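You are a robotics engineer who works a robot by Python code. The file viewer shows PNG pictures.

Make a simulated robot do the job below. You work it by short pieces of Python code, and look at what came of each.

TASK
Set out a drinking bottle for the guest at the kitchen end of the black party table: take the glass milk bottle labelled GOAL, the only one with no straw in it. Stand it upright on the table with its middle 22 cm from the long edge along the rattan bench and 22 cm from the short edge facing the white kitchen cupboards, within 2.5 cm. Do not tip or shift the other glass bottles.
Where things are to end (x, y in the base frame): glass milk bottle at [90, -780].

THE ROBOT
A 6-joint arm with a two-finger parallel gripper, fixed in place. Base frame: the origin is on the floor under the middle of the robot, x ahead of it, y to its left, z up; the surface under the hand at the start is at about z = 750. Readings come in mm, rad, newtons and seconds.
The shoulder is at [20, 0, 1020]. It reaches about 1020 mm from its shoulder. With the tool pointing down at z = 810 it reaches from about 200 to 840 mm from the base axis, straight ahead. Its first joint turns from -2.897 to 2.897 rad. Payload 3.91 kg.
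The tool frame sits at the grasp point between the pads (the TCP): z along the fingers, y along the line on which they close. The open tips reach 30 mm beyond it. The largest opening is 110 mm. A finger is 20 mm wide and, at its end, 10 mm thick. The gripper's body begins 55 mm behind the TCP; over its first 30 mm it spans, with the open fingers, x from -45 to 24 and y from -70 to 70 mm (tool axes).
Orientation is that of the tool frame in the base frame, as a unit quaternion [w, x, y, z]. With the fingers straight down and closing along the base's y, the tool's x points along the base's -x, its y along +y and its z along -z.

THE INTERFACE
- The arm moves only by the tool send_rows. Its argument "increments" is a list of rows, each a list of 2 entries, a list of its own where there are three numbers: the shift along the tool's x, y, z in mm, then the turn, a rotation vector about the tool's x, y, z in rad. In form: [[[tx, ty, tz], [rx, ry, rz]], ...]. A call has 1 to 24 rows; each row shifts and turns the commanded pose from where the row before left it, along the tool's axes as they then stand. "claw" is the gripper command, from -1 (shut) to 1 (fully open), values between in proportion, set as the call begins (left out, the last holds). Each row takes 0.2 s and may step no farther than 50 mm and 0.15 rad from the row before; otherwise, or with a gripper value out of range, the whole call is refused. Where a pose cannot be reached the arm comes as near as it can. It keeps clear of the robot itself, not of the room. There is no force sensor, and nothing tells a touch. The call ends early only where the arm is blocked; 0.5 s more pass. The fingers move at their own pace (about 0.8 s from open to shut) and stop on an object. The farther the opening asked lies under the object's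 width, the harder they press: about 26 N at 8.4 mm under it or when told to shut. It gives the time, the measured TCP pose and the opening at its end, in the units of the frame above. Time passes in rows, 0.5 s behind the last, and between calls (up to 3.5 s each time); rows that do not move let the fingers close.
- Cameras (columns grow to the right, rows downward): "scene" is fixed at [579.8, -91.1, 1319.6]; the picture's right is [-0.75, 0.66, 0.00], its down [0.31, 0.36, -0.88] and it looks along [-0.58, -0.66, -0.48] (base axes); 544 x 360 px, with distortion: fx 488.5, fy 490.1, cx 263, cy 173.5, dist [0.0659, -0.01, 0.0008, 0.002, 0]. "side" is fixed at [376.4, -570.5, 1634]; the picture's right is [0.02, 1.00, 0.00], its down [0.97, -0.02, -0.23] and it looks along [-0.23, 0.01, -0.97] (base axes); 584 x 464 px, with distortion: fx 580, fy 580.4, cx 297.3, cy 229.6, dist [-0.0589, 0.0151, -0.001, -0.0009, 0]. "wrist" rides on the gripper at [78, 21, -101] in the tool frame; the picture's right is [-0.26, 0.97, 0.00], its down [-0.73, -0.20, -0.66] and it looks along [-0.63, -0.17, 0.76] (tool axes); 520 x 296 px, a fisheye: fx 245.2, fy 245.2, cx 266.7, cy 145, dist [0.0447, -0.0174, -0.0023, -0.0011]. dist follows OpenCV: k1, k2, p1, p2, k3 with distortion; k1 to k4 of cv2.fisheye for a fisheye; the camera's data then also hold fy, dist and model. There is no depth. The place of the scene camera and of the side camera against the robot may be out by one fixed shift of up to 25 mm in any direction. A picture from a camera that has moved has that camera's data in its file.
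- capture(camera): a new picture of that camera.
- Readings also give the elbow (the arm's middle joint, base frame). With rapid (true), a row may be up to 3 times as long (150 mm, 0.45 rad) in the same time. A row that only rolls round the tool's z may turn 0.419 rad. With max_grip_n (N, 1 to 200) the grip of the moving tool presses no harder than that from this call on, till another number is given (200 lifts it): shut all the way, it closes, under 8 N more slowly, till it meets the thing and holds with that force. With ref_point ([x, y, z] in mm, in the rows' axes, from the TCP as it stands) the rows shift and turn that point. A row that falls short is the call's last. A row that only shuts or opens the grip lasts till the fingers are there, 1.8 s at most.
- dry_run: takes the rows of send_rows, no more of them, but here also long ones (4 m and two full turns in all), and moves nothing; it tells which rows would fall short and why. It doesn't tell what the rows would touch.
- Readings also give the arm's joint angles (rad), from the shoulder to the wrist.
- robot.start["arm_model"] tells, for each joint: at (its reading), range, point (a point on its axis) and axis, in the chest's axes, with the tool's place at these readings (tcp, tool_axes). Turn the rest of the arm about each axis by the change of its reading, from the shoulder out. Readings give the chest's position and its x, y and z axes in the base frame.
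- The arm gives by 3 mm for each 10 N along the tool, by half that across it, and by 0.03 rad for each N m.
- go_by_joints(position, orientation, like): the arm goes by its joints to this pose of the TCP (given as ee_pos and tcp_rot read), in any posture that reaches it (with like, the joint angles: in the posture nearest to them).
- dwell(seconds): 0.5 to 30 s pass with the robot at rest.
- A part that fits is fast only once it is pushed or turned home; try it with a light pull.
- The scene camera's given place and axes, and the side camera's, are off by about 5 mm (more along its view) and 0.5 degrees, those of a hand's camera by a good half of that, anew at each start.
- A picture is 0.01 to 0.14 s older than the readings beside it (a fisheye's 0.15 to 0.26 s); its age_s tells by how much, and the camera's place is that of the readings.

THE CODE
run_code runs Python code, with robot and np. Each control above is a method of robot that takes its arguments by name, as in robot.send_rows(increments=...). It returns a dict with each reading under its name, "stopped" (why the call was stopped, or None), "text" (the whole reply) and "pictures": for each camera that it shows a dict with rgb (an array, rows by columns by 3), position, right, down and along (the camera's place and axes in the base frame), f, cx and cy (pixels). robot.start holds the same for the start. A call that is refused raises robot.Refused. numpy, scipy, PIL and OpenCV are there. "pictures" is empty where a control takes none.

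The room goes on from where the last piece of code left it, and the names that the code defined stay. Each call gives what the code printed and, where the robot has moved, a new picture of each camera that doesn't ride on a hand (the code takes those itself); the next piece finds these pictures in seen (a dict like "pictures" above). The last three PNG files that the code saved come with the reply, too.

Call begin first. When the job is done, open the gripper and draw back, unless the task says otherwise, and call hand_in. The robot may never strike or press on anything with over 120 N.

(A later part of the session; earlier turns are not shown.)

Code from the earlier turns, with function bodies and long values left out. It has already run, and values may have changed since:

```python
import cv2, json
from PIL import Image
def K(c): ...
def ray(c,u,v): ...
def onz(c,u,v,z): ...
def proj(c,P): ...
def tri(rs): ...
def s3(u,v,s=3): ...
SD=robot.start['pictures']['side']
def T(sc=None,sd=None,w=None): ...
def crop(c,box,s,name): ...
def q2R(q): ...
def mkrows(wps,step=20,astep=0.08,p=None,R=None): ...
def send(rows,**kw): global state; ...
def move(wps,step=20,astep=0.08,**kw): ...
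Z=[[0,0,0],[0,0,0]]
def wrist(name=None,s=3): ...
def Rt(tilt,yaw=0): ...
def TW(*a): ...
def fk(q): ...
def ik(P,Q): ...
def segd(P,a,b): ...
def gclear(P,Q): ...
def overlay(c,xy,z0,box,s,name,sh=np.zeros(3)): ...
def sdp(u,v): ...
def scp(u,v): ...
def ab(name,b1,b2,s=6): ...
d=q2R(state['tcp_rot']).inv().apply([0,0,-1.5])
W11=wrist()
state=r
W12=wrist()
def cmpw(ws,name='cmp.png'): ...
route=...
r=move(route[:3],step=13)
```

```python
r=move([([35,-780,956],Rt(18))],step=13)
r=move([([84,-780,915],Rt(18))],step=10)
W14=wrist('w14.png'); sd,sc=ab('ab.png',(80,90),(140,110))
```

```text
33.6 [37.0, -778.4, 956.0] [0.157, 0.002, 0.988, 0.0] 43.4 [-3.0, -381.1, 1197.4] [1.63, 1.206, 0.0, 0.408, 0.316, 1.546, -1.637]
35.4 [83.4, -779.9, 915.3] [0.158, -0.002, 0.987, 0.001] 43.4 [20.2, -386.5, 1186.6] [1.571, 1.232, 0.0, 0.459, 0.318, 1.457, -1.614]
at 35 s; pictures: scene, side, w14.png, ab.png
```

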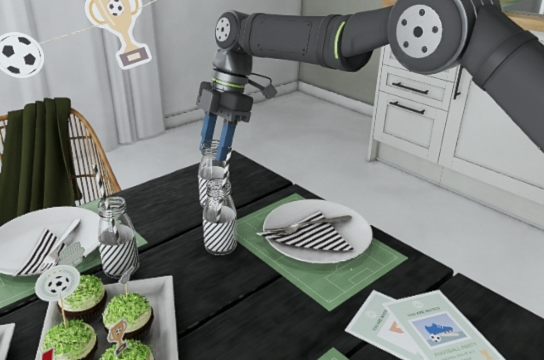

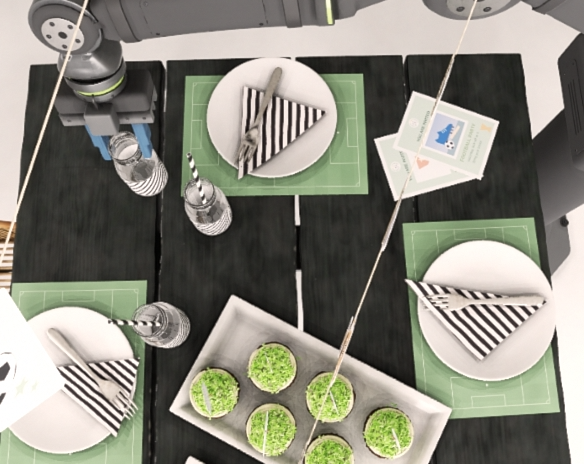

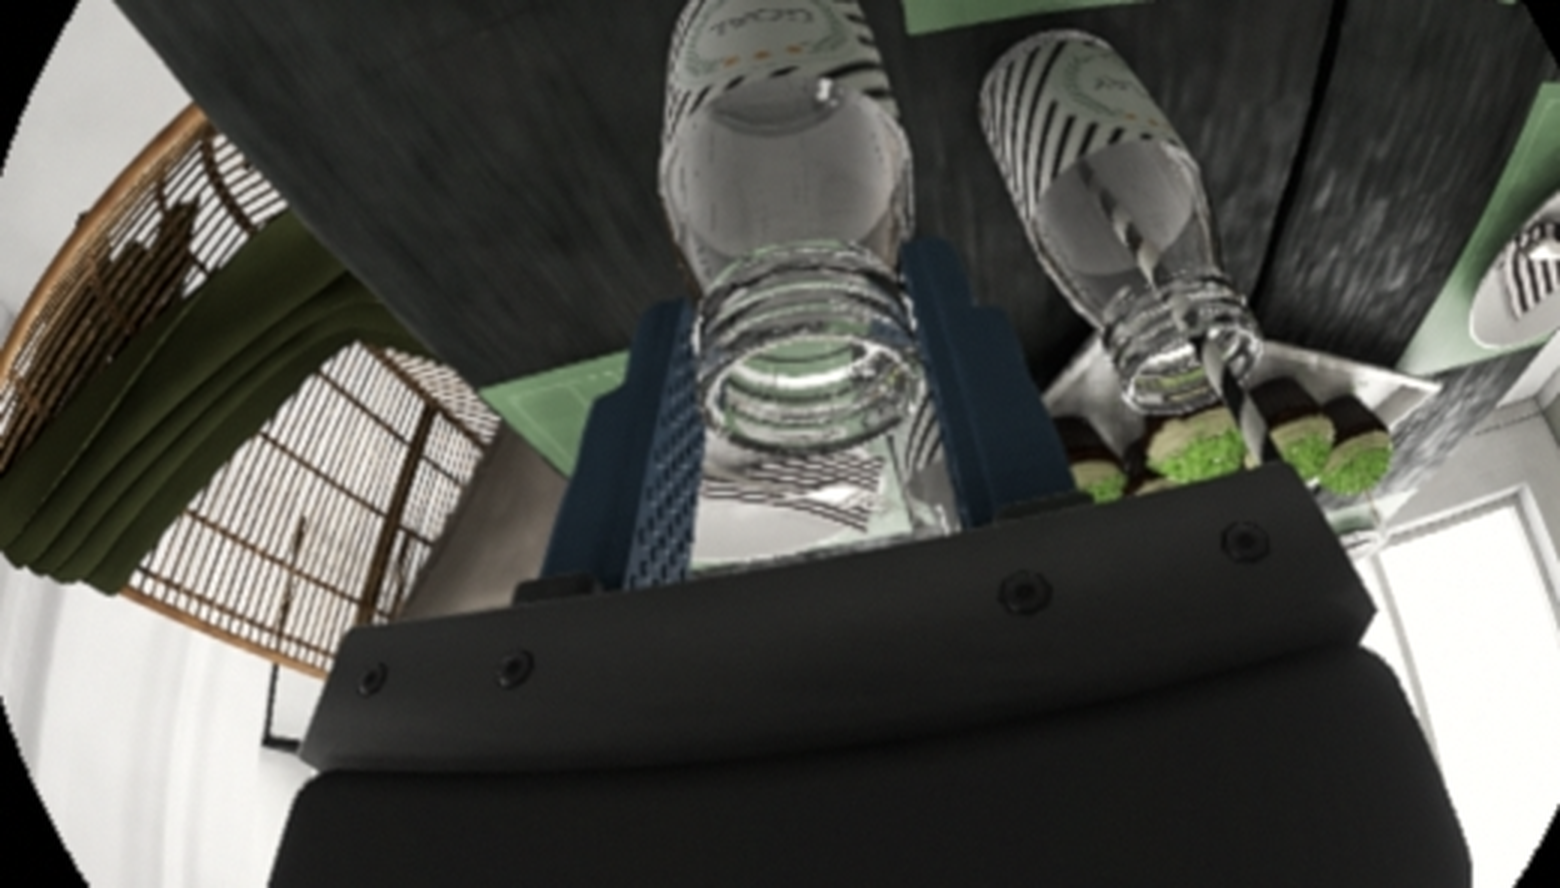

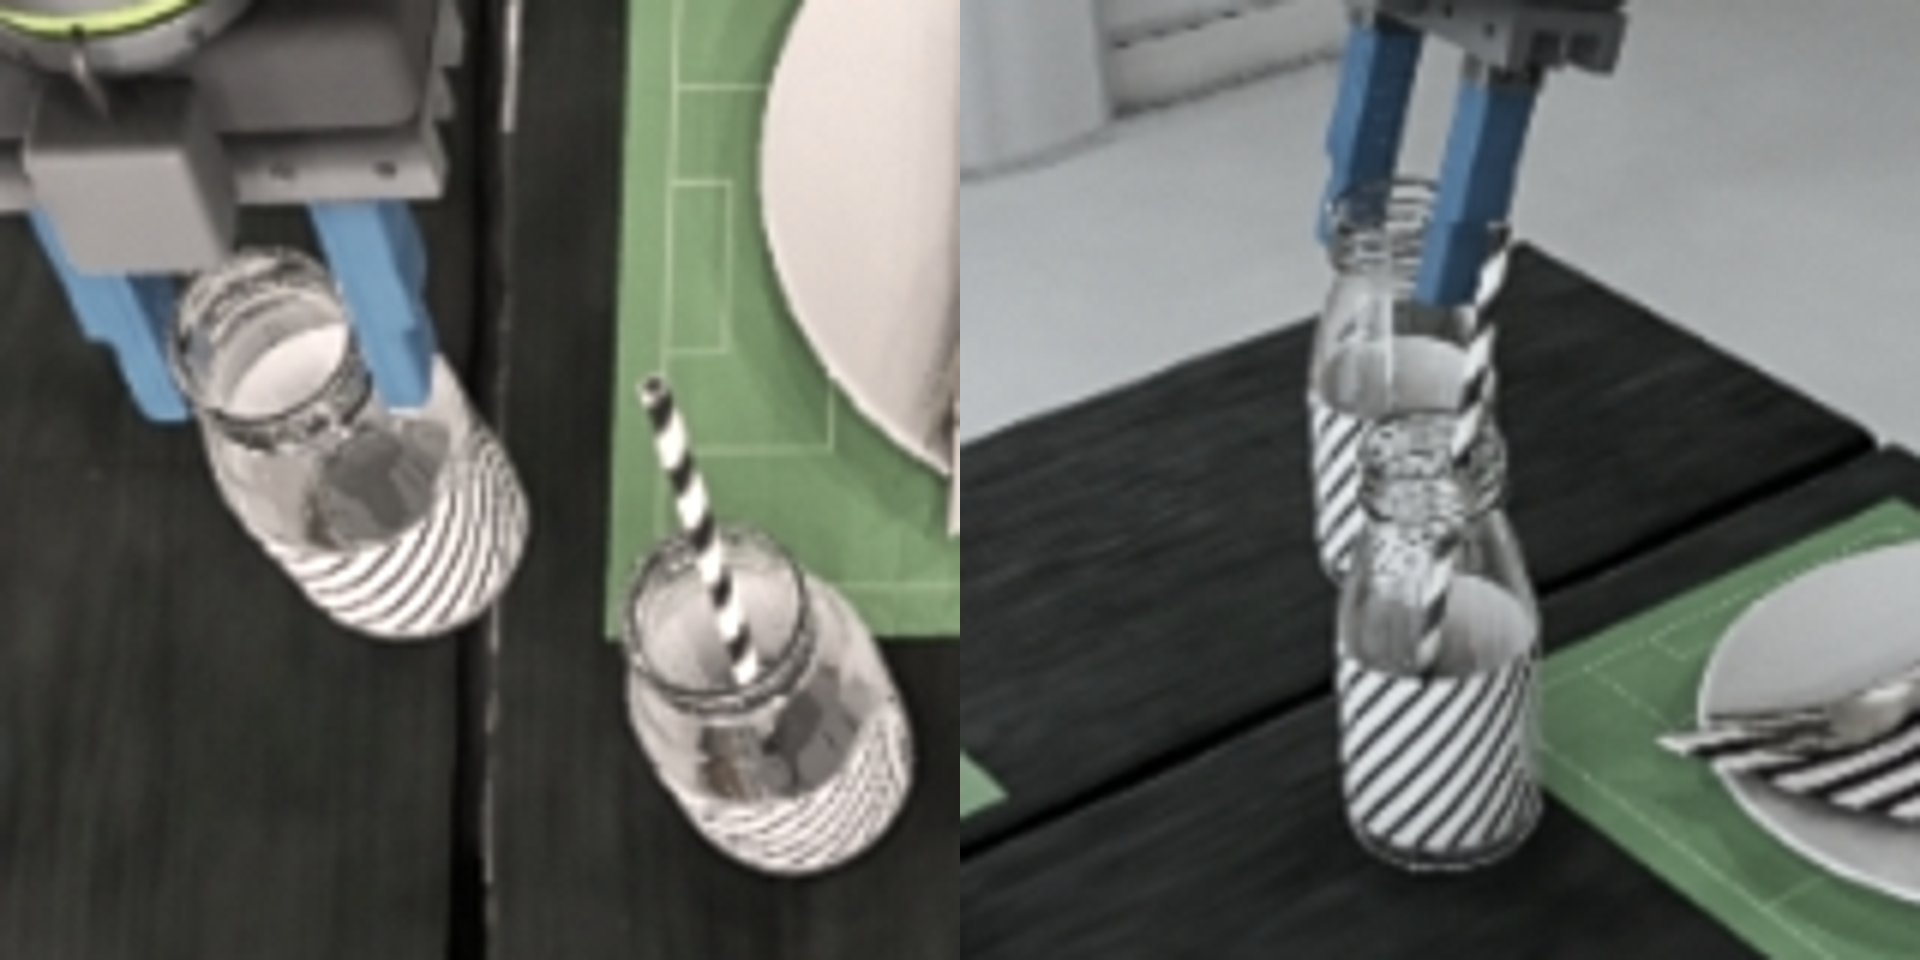

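```python
r=move([([84,-779,897],Rt(18))],step=5)
r=move([([84,-779,890.5],Rt(18))],step=2)
r=send([Z]*2)
W15=wrist(); sd,sc=ab('ab.png',(80,90),(140,110)); cmpw([W14,W15])
```

```text
36.5 [84.1, -778.4, 896.7] [0.151, -0.002, 0.988, 0.0] 43.4 [22.5, -387.1, 1184.0] [1.567, 1.243, 0.0, 0.482, 0.307, 1.422, -1.618]
37.5 [84.2, -780.0, 891.0] [0.158, 0.001, 0.988, 0.0] 43.4 [18.1, -389.5, 1178.1] [1.571, 1.251, 0.0, 0.48, 0.319, 1.417, -1.616]
38.0 [84.2, -779.9, 891.0] [0.156, 0.002, 0.988, 0.0] 43.4 [18.1, -389.5, 1178.1] [1.571, 1.251, 0.0, 0.48, 0.319, 1.415, -1.616]
at 38 s; pictures: scene, side, ab.png, cmp.png
```

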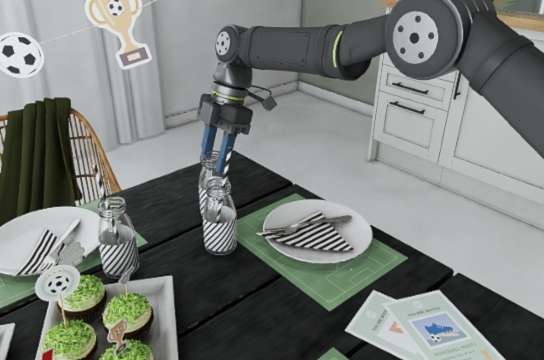

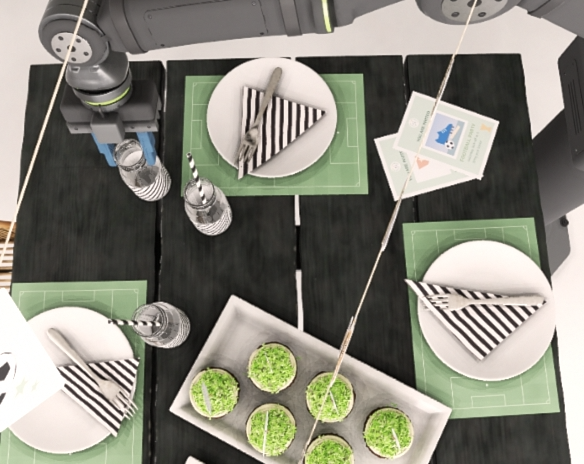

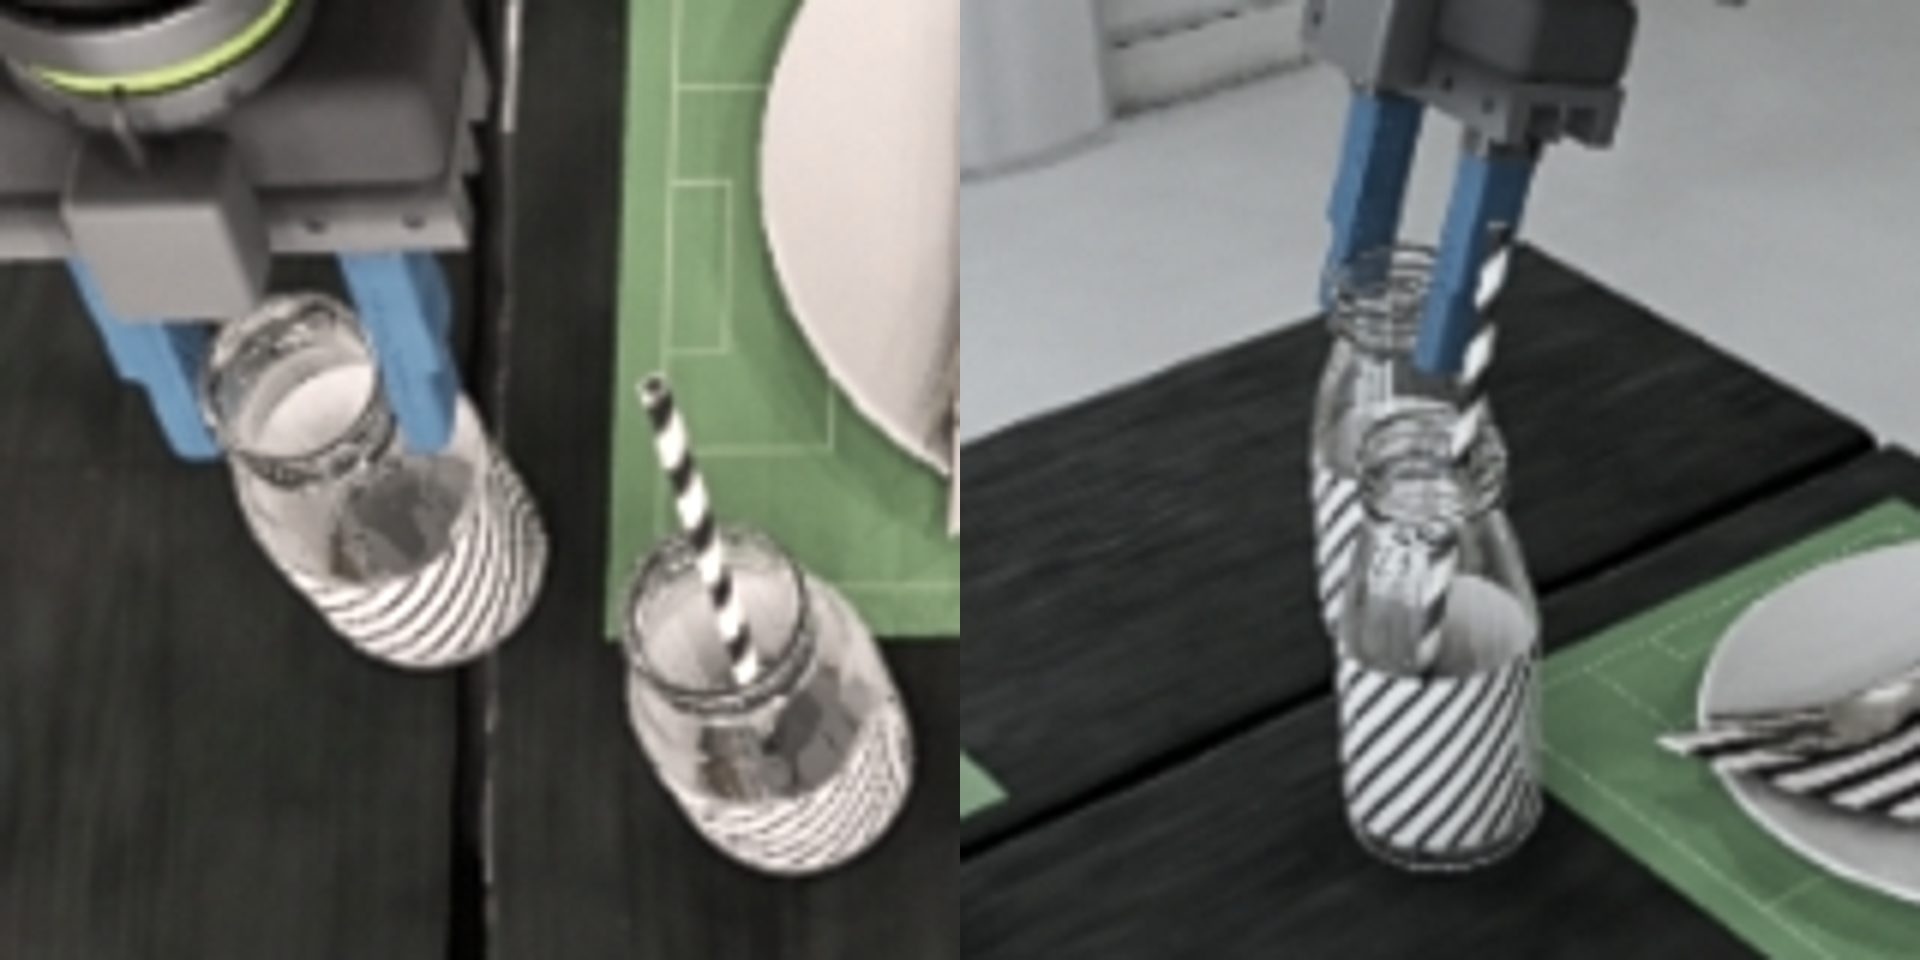

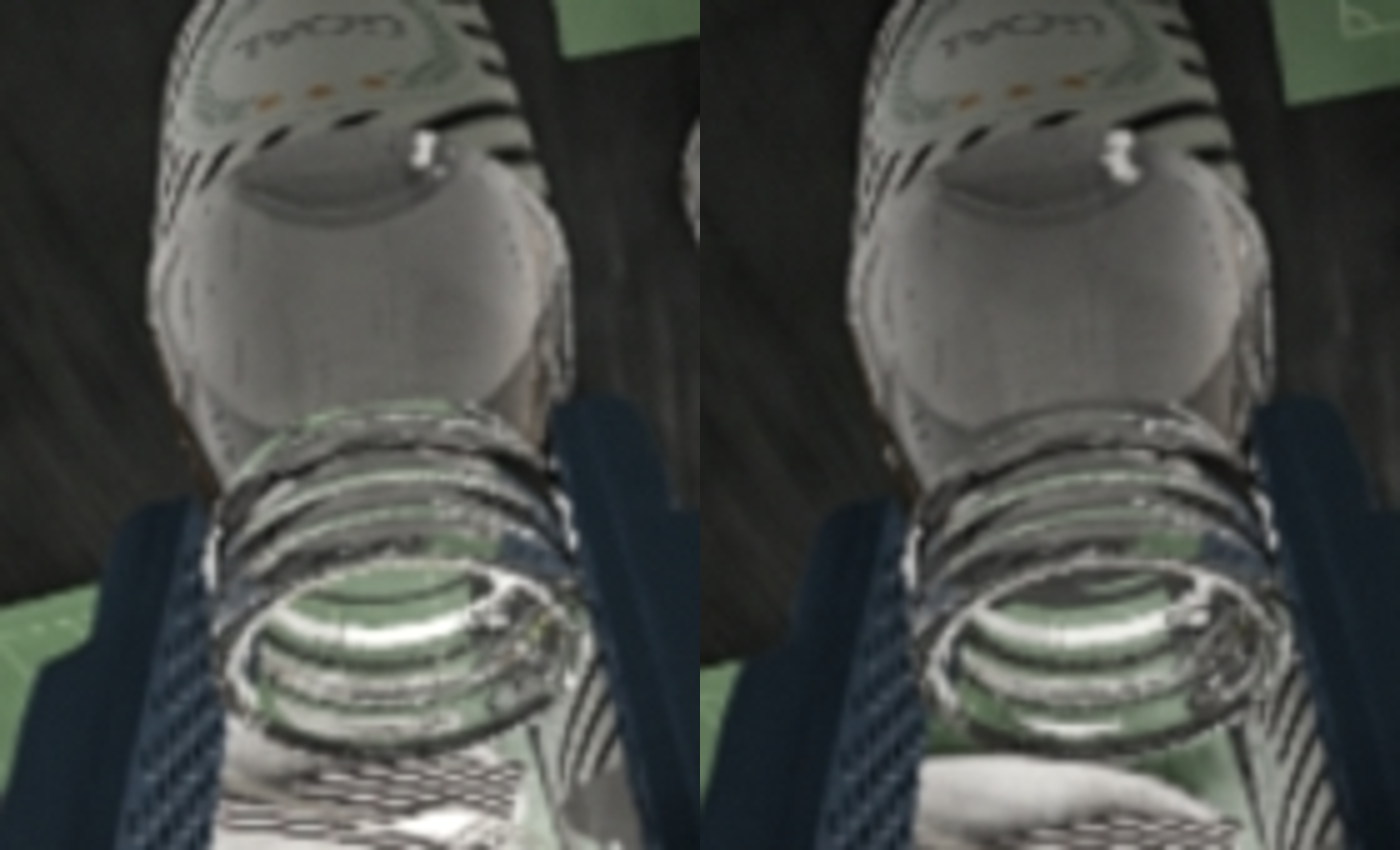

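```python
d=q2R(state['tcp_rot']).inv().apply([0,0,-1.5])
r=send([[[float(x) for x in d],[0,0,0]],Z])
W16=wrist()
r=send([Z]*3,claw=0.0)
r=robot.dwell(seconds=1.0); state=r
W17=wrist(); sd,sc=ab('ab.png',(80,90),(140,110)); cmpw([W16,W17])
```

```text
38.7 [83.8, -780.1, 891.0] [0.159, 0.002, 0.987, 0.0] 43.4 [20.7, -387.8, 1180.4] [1.571, 1.253, 0.0, 0.476, 0.321, 1.419, -1.618]
39.9 [84.9, -780.0, 889.0] [0.159, 0.002, 0.987, 0.0] 54.9 [20.7, -387.8, 1180.4] [1.571, 1.255, 0.0, 0.482, 0.321, 1.414, -1.62]
at 41 s; pictures: scene, side, ab.png, cmp.png
```

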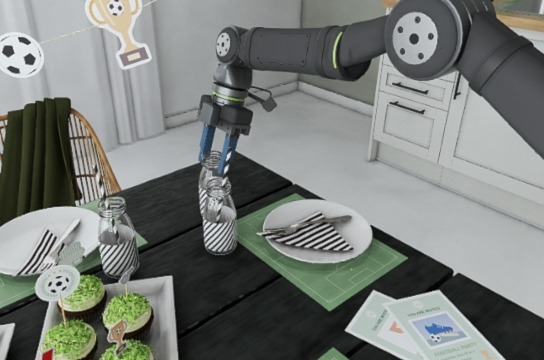

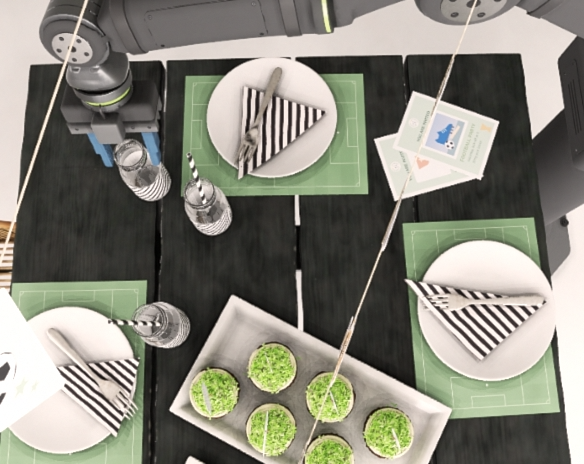

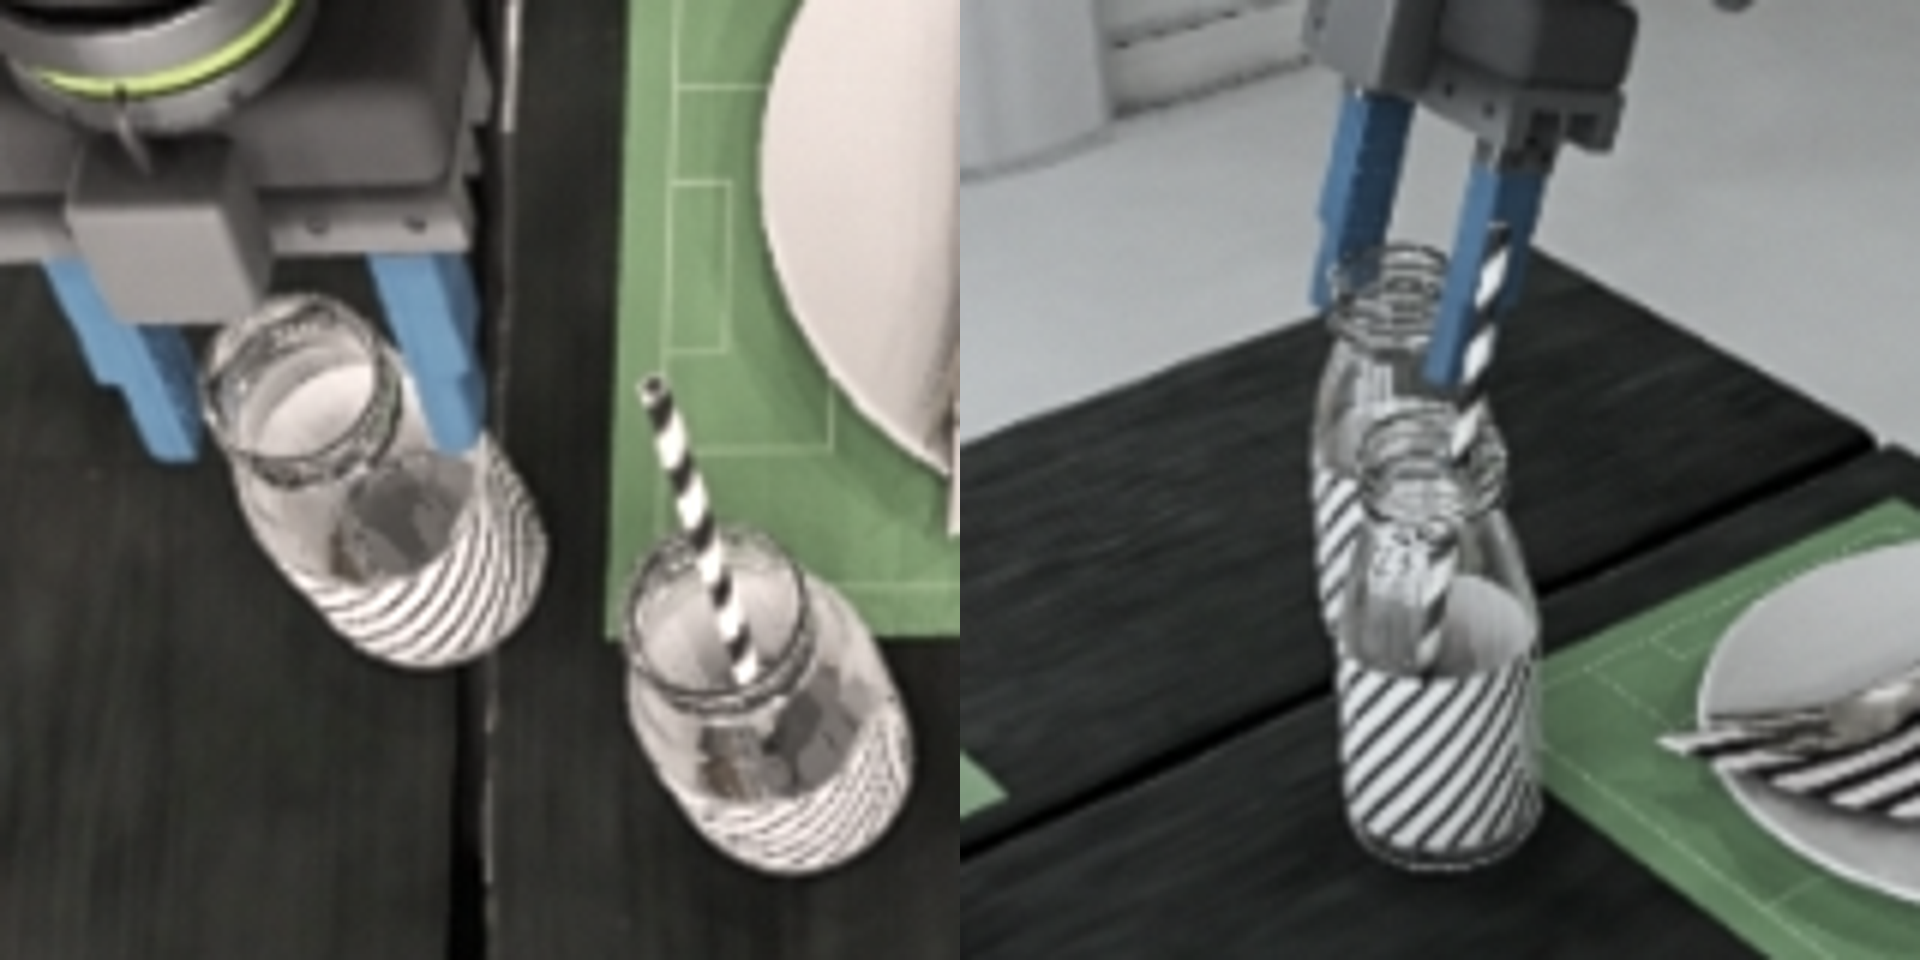

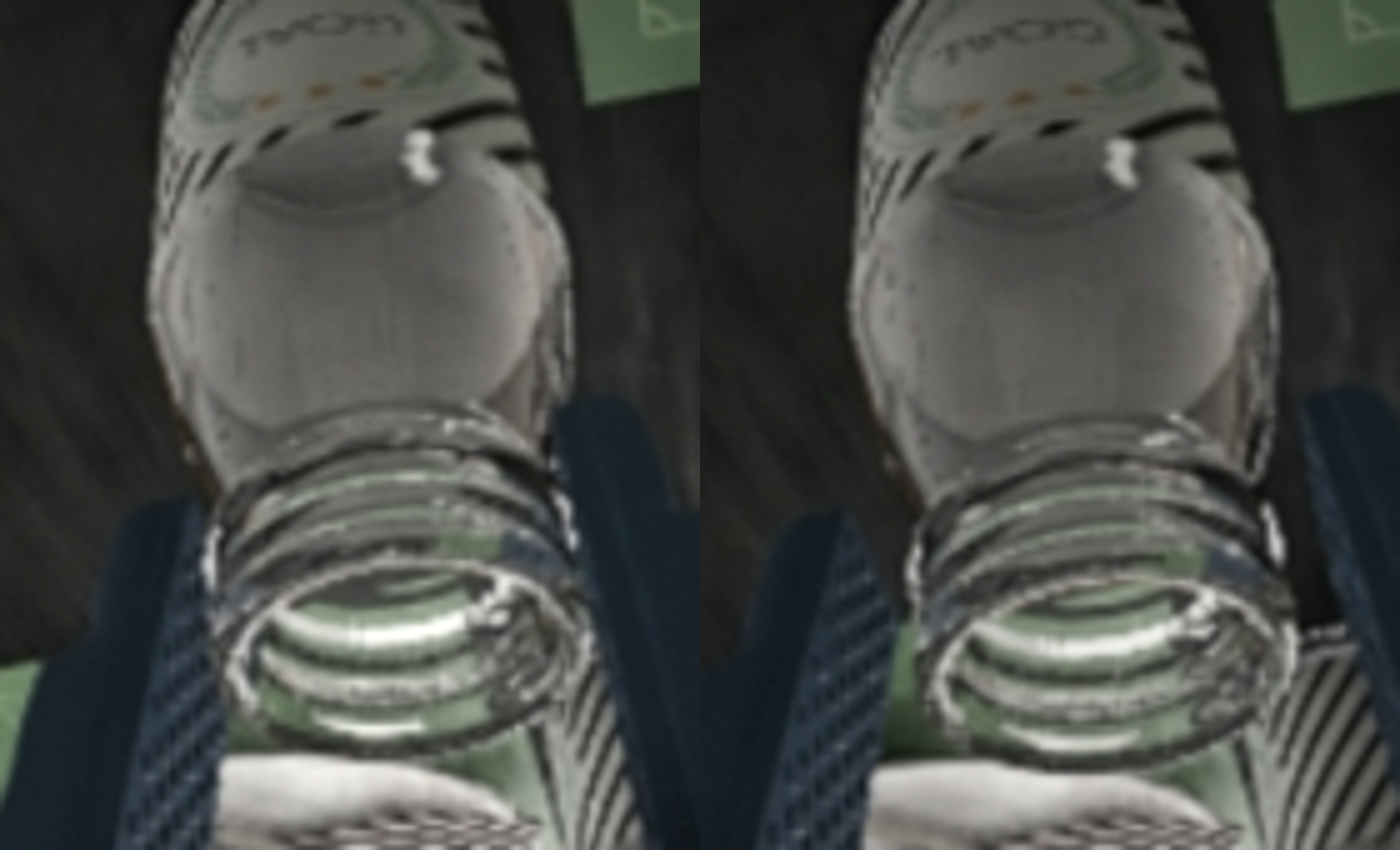

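```python
r=send([Z]*2,claw=0.35)
r=move([([55,-780,935],Rt(18)),([10,-780,960],Rt(18))],step=12)
r=send([Z]*2,claw=1.0)
W18=wrist('w18.png')
r=move([([-10,-700,1030],Rt(5))],step=18)
W19=wrist('w19.png'); sd,sc=ab('ab.png',(80,90),(140,110))
```

```text
41.9 [84.9, -780.0, 889.1] [0.159, 0.002, 0.987, 0.0] 74.2 [20.7, -387.8, 1180.4] [1.571, 1.255, 0.0, 0.482, 0.321, 1.414, -1.62]
44.3 [8.9, -781.1, 960.1] [0.159, 0.002, 0.987, 0.0] 74.2 [-16.5, -381.4, 1192.8] [1.667, 1.222, 0.0, 0.37, 0.316, 1.58, -1.663]
45.4 [8.9, -781.2, 960.1] [0.157, -0.002, 0.988, 0.001] 109.8 [-18.8, -384.5, 1190.3] [1.665, 1.223, 0.0, 0.365, 0.316, 1.587, -1.67]
47.5 [-8.2, -698.7, 1030.0] [0.041, 0.002, 0.999, -0.002] 109.8 [0.1, -304.2, 1310.4] [1.635, 0.881, 0.0, 0.805, 0.082, 1.457, -1.641]
at 48 s; pictures: scene, side, w18.png, w19.png, ab.png
```

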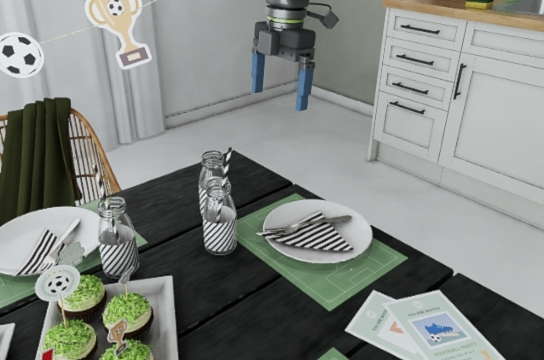

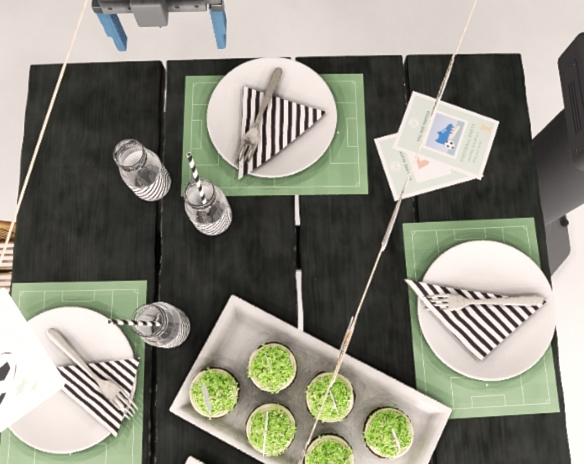

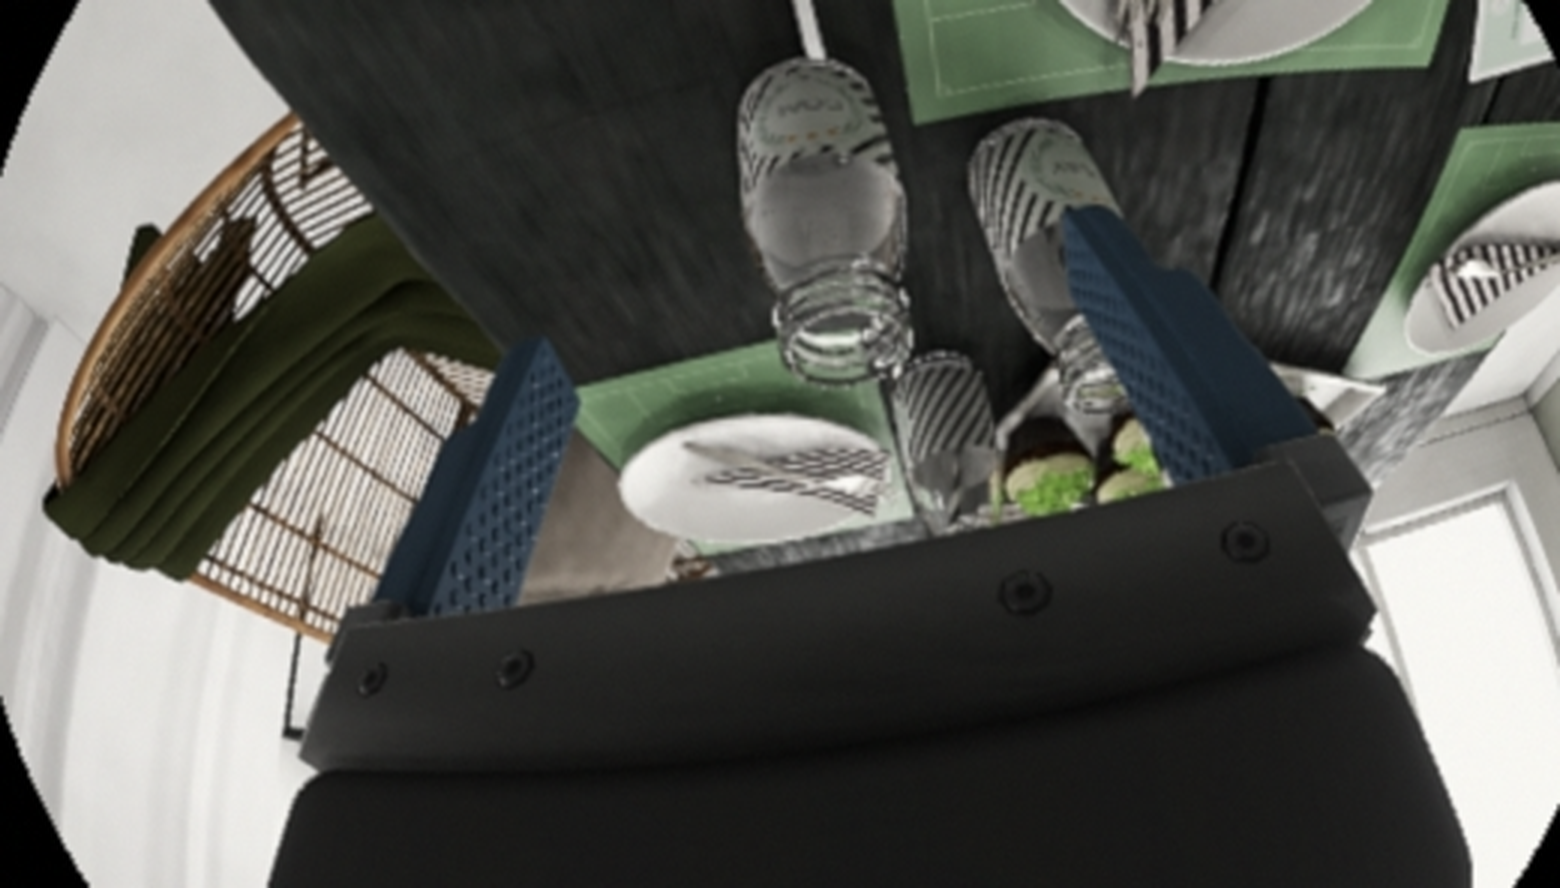

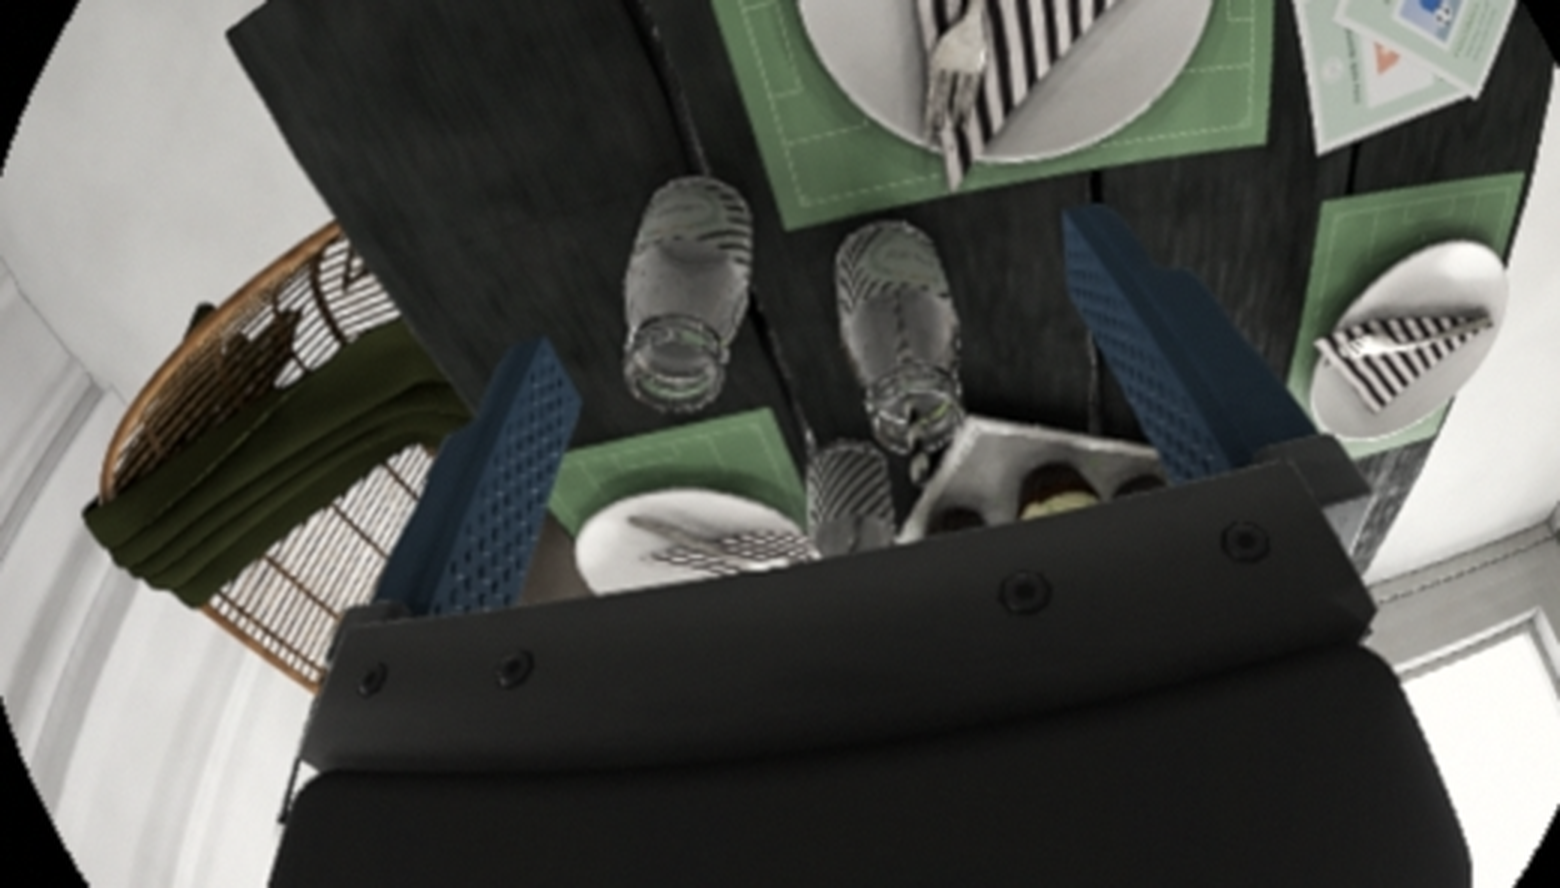

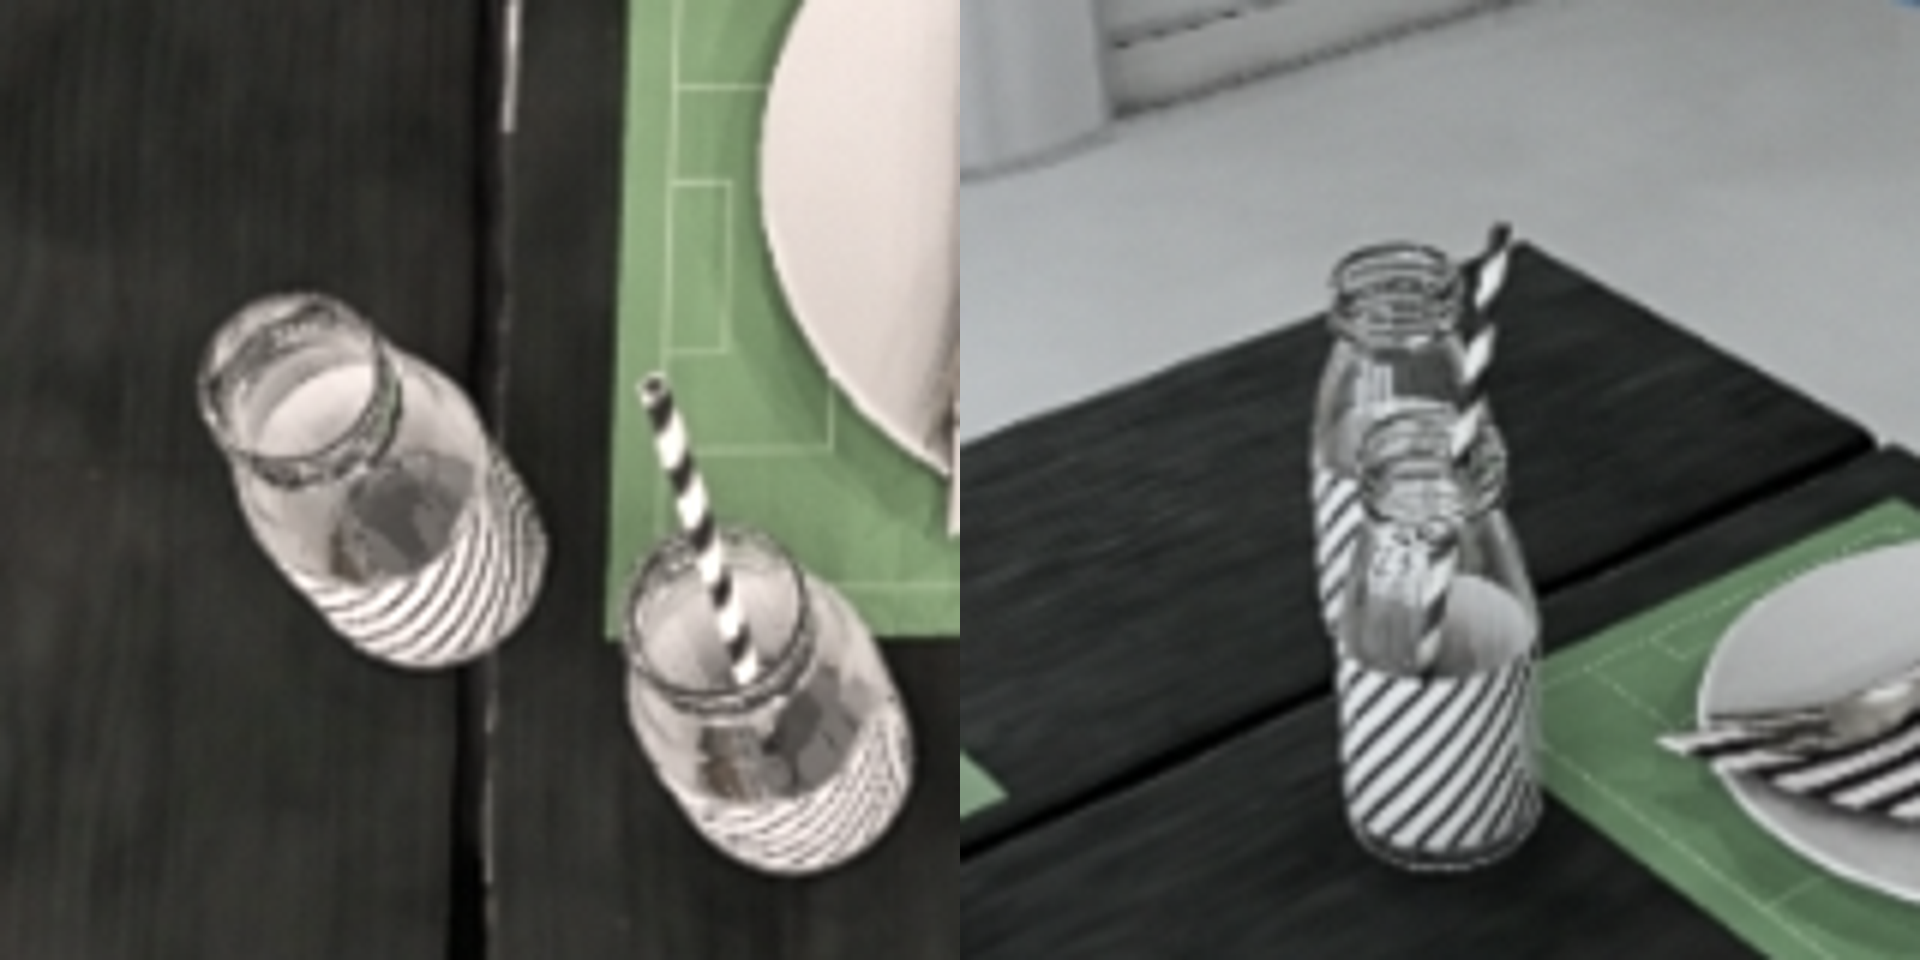

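```python
m,e=TW((W18,(845,345)),(W19,(673,374))); print('mouth',m,e)
c=onz(W19,*s3(227,36),750); c2=onz(W19,*s3(340,220),750); print('corner',c,'long edge pt',c2)
print('from short edge',m[0]-c[0],'from long edge',m[1]-c2[1])
r=robot.dwell(seconds=2); 
sd=robot.capture(camera='side')['pictures']['side']
g=lambda x: cv2.GaussianBlur(cv2.cvtColor(x,cv2.COLOR_RGB2GRAY).astype(np.float32),(0,0),0.8)
a,b=g(SD['rgb']),g(sd['rgb']); b*=np.median(a[200:])/np.median(b[200:])
Image.fromarray(np.clip(np.abs(a-b)*3,0,255).astype(np.uint8)).resize((1168,928)).save('diff.png')
overlay(W19,(90,-780),750,(180,40,290,150),8,'o1.png')
```

```text
mouth [  90.8 -779.8  884.1] [0.3, 0.3]
corner [-126.03963183 -997.75438568  750.        ] long edge pt [  11.5255781  -995.28801922  750.        ]
from short edge 216.8396318290565 from long edge 215.48801922154098
at 50 s; pictures: scene, side, diff.png, o1.png
```

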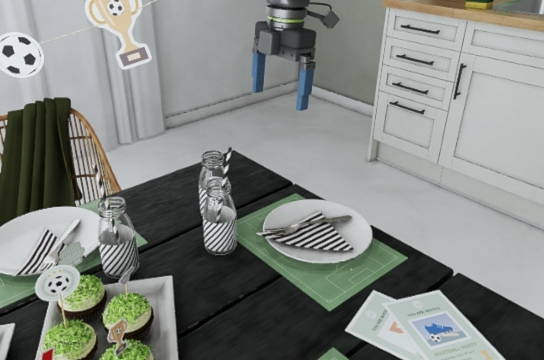

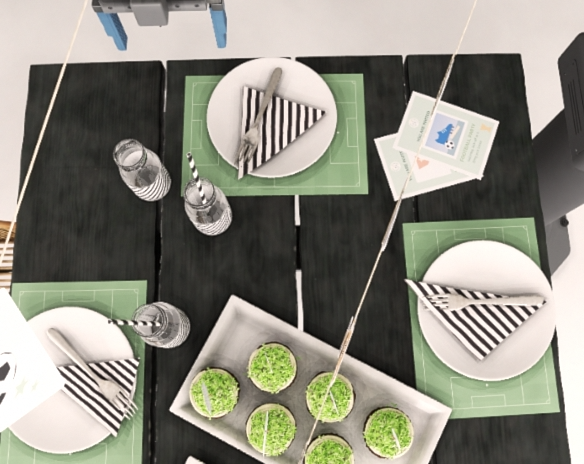

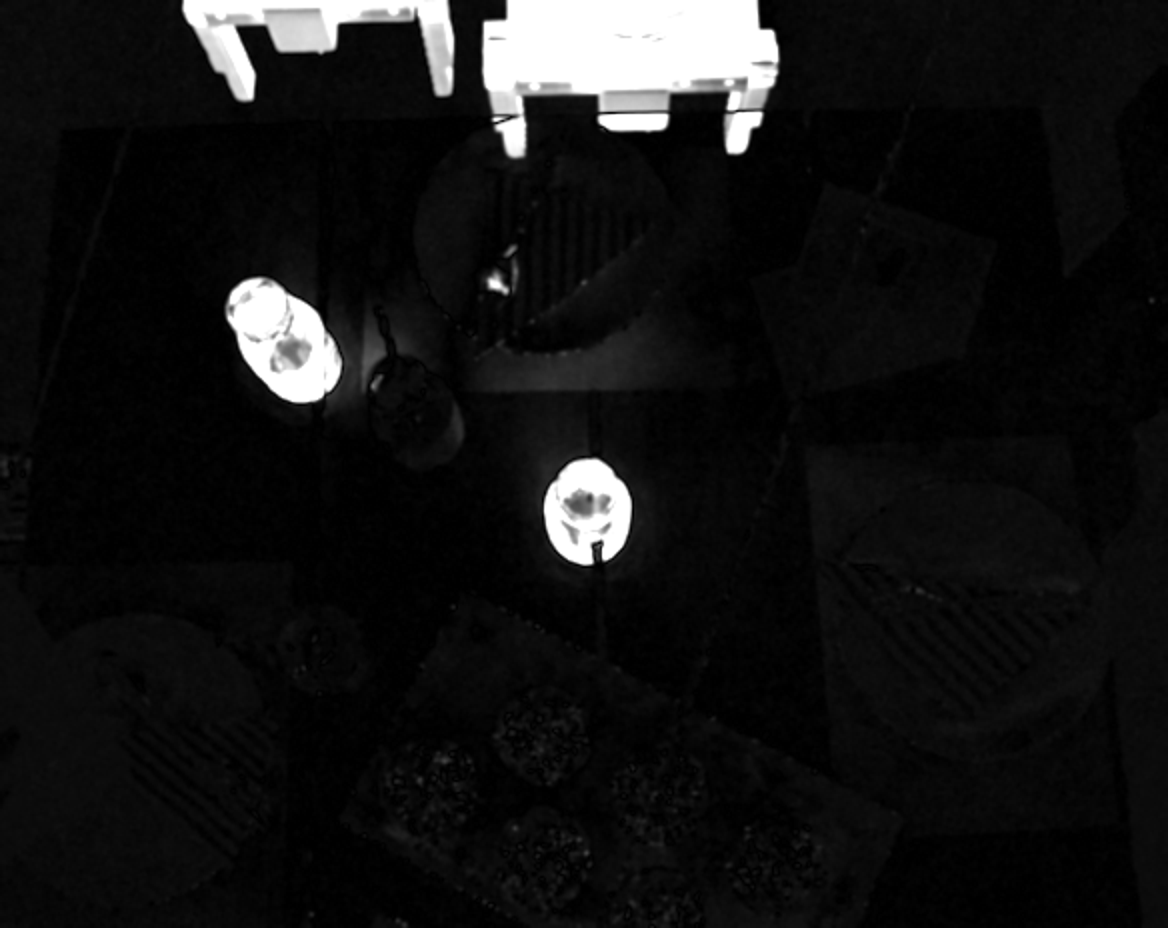

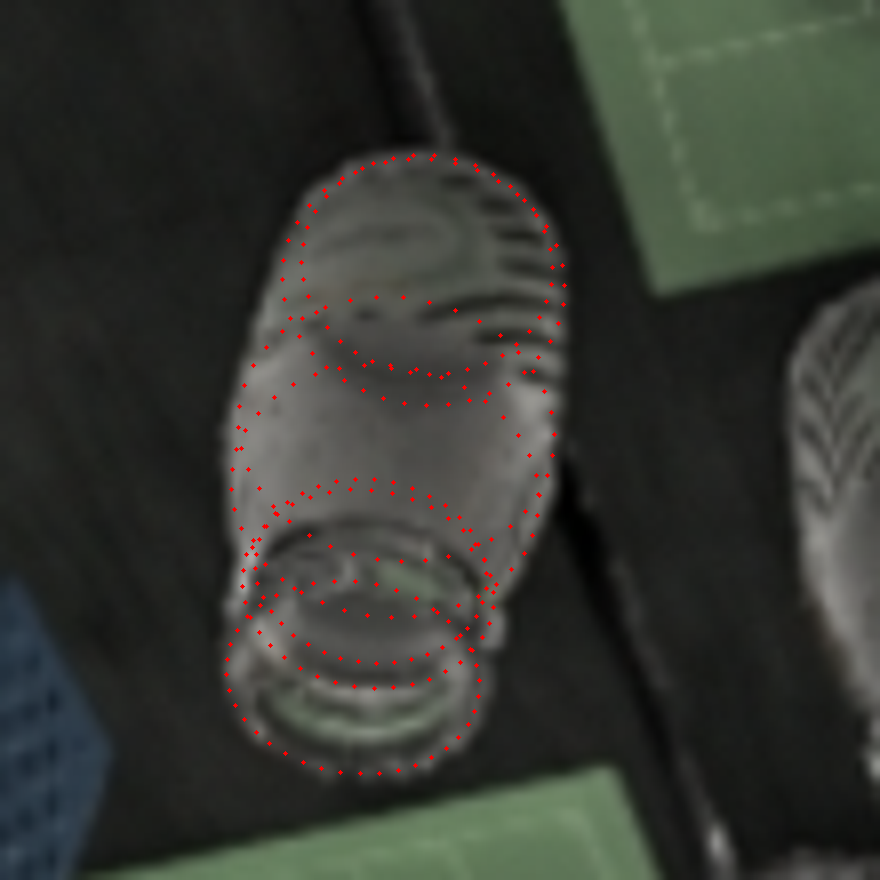

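Request:
hand_in()

```text
Handed in.
```

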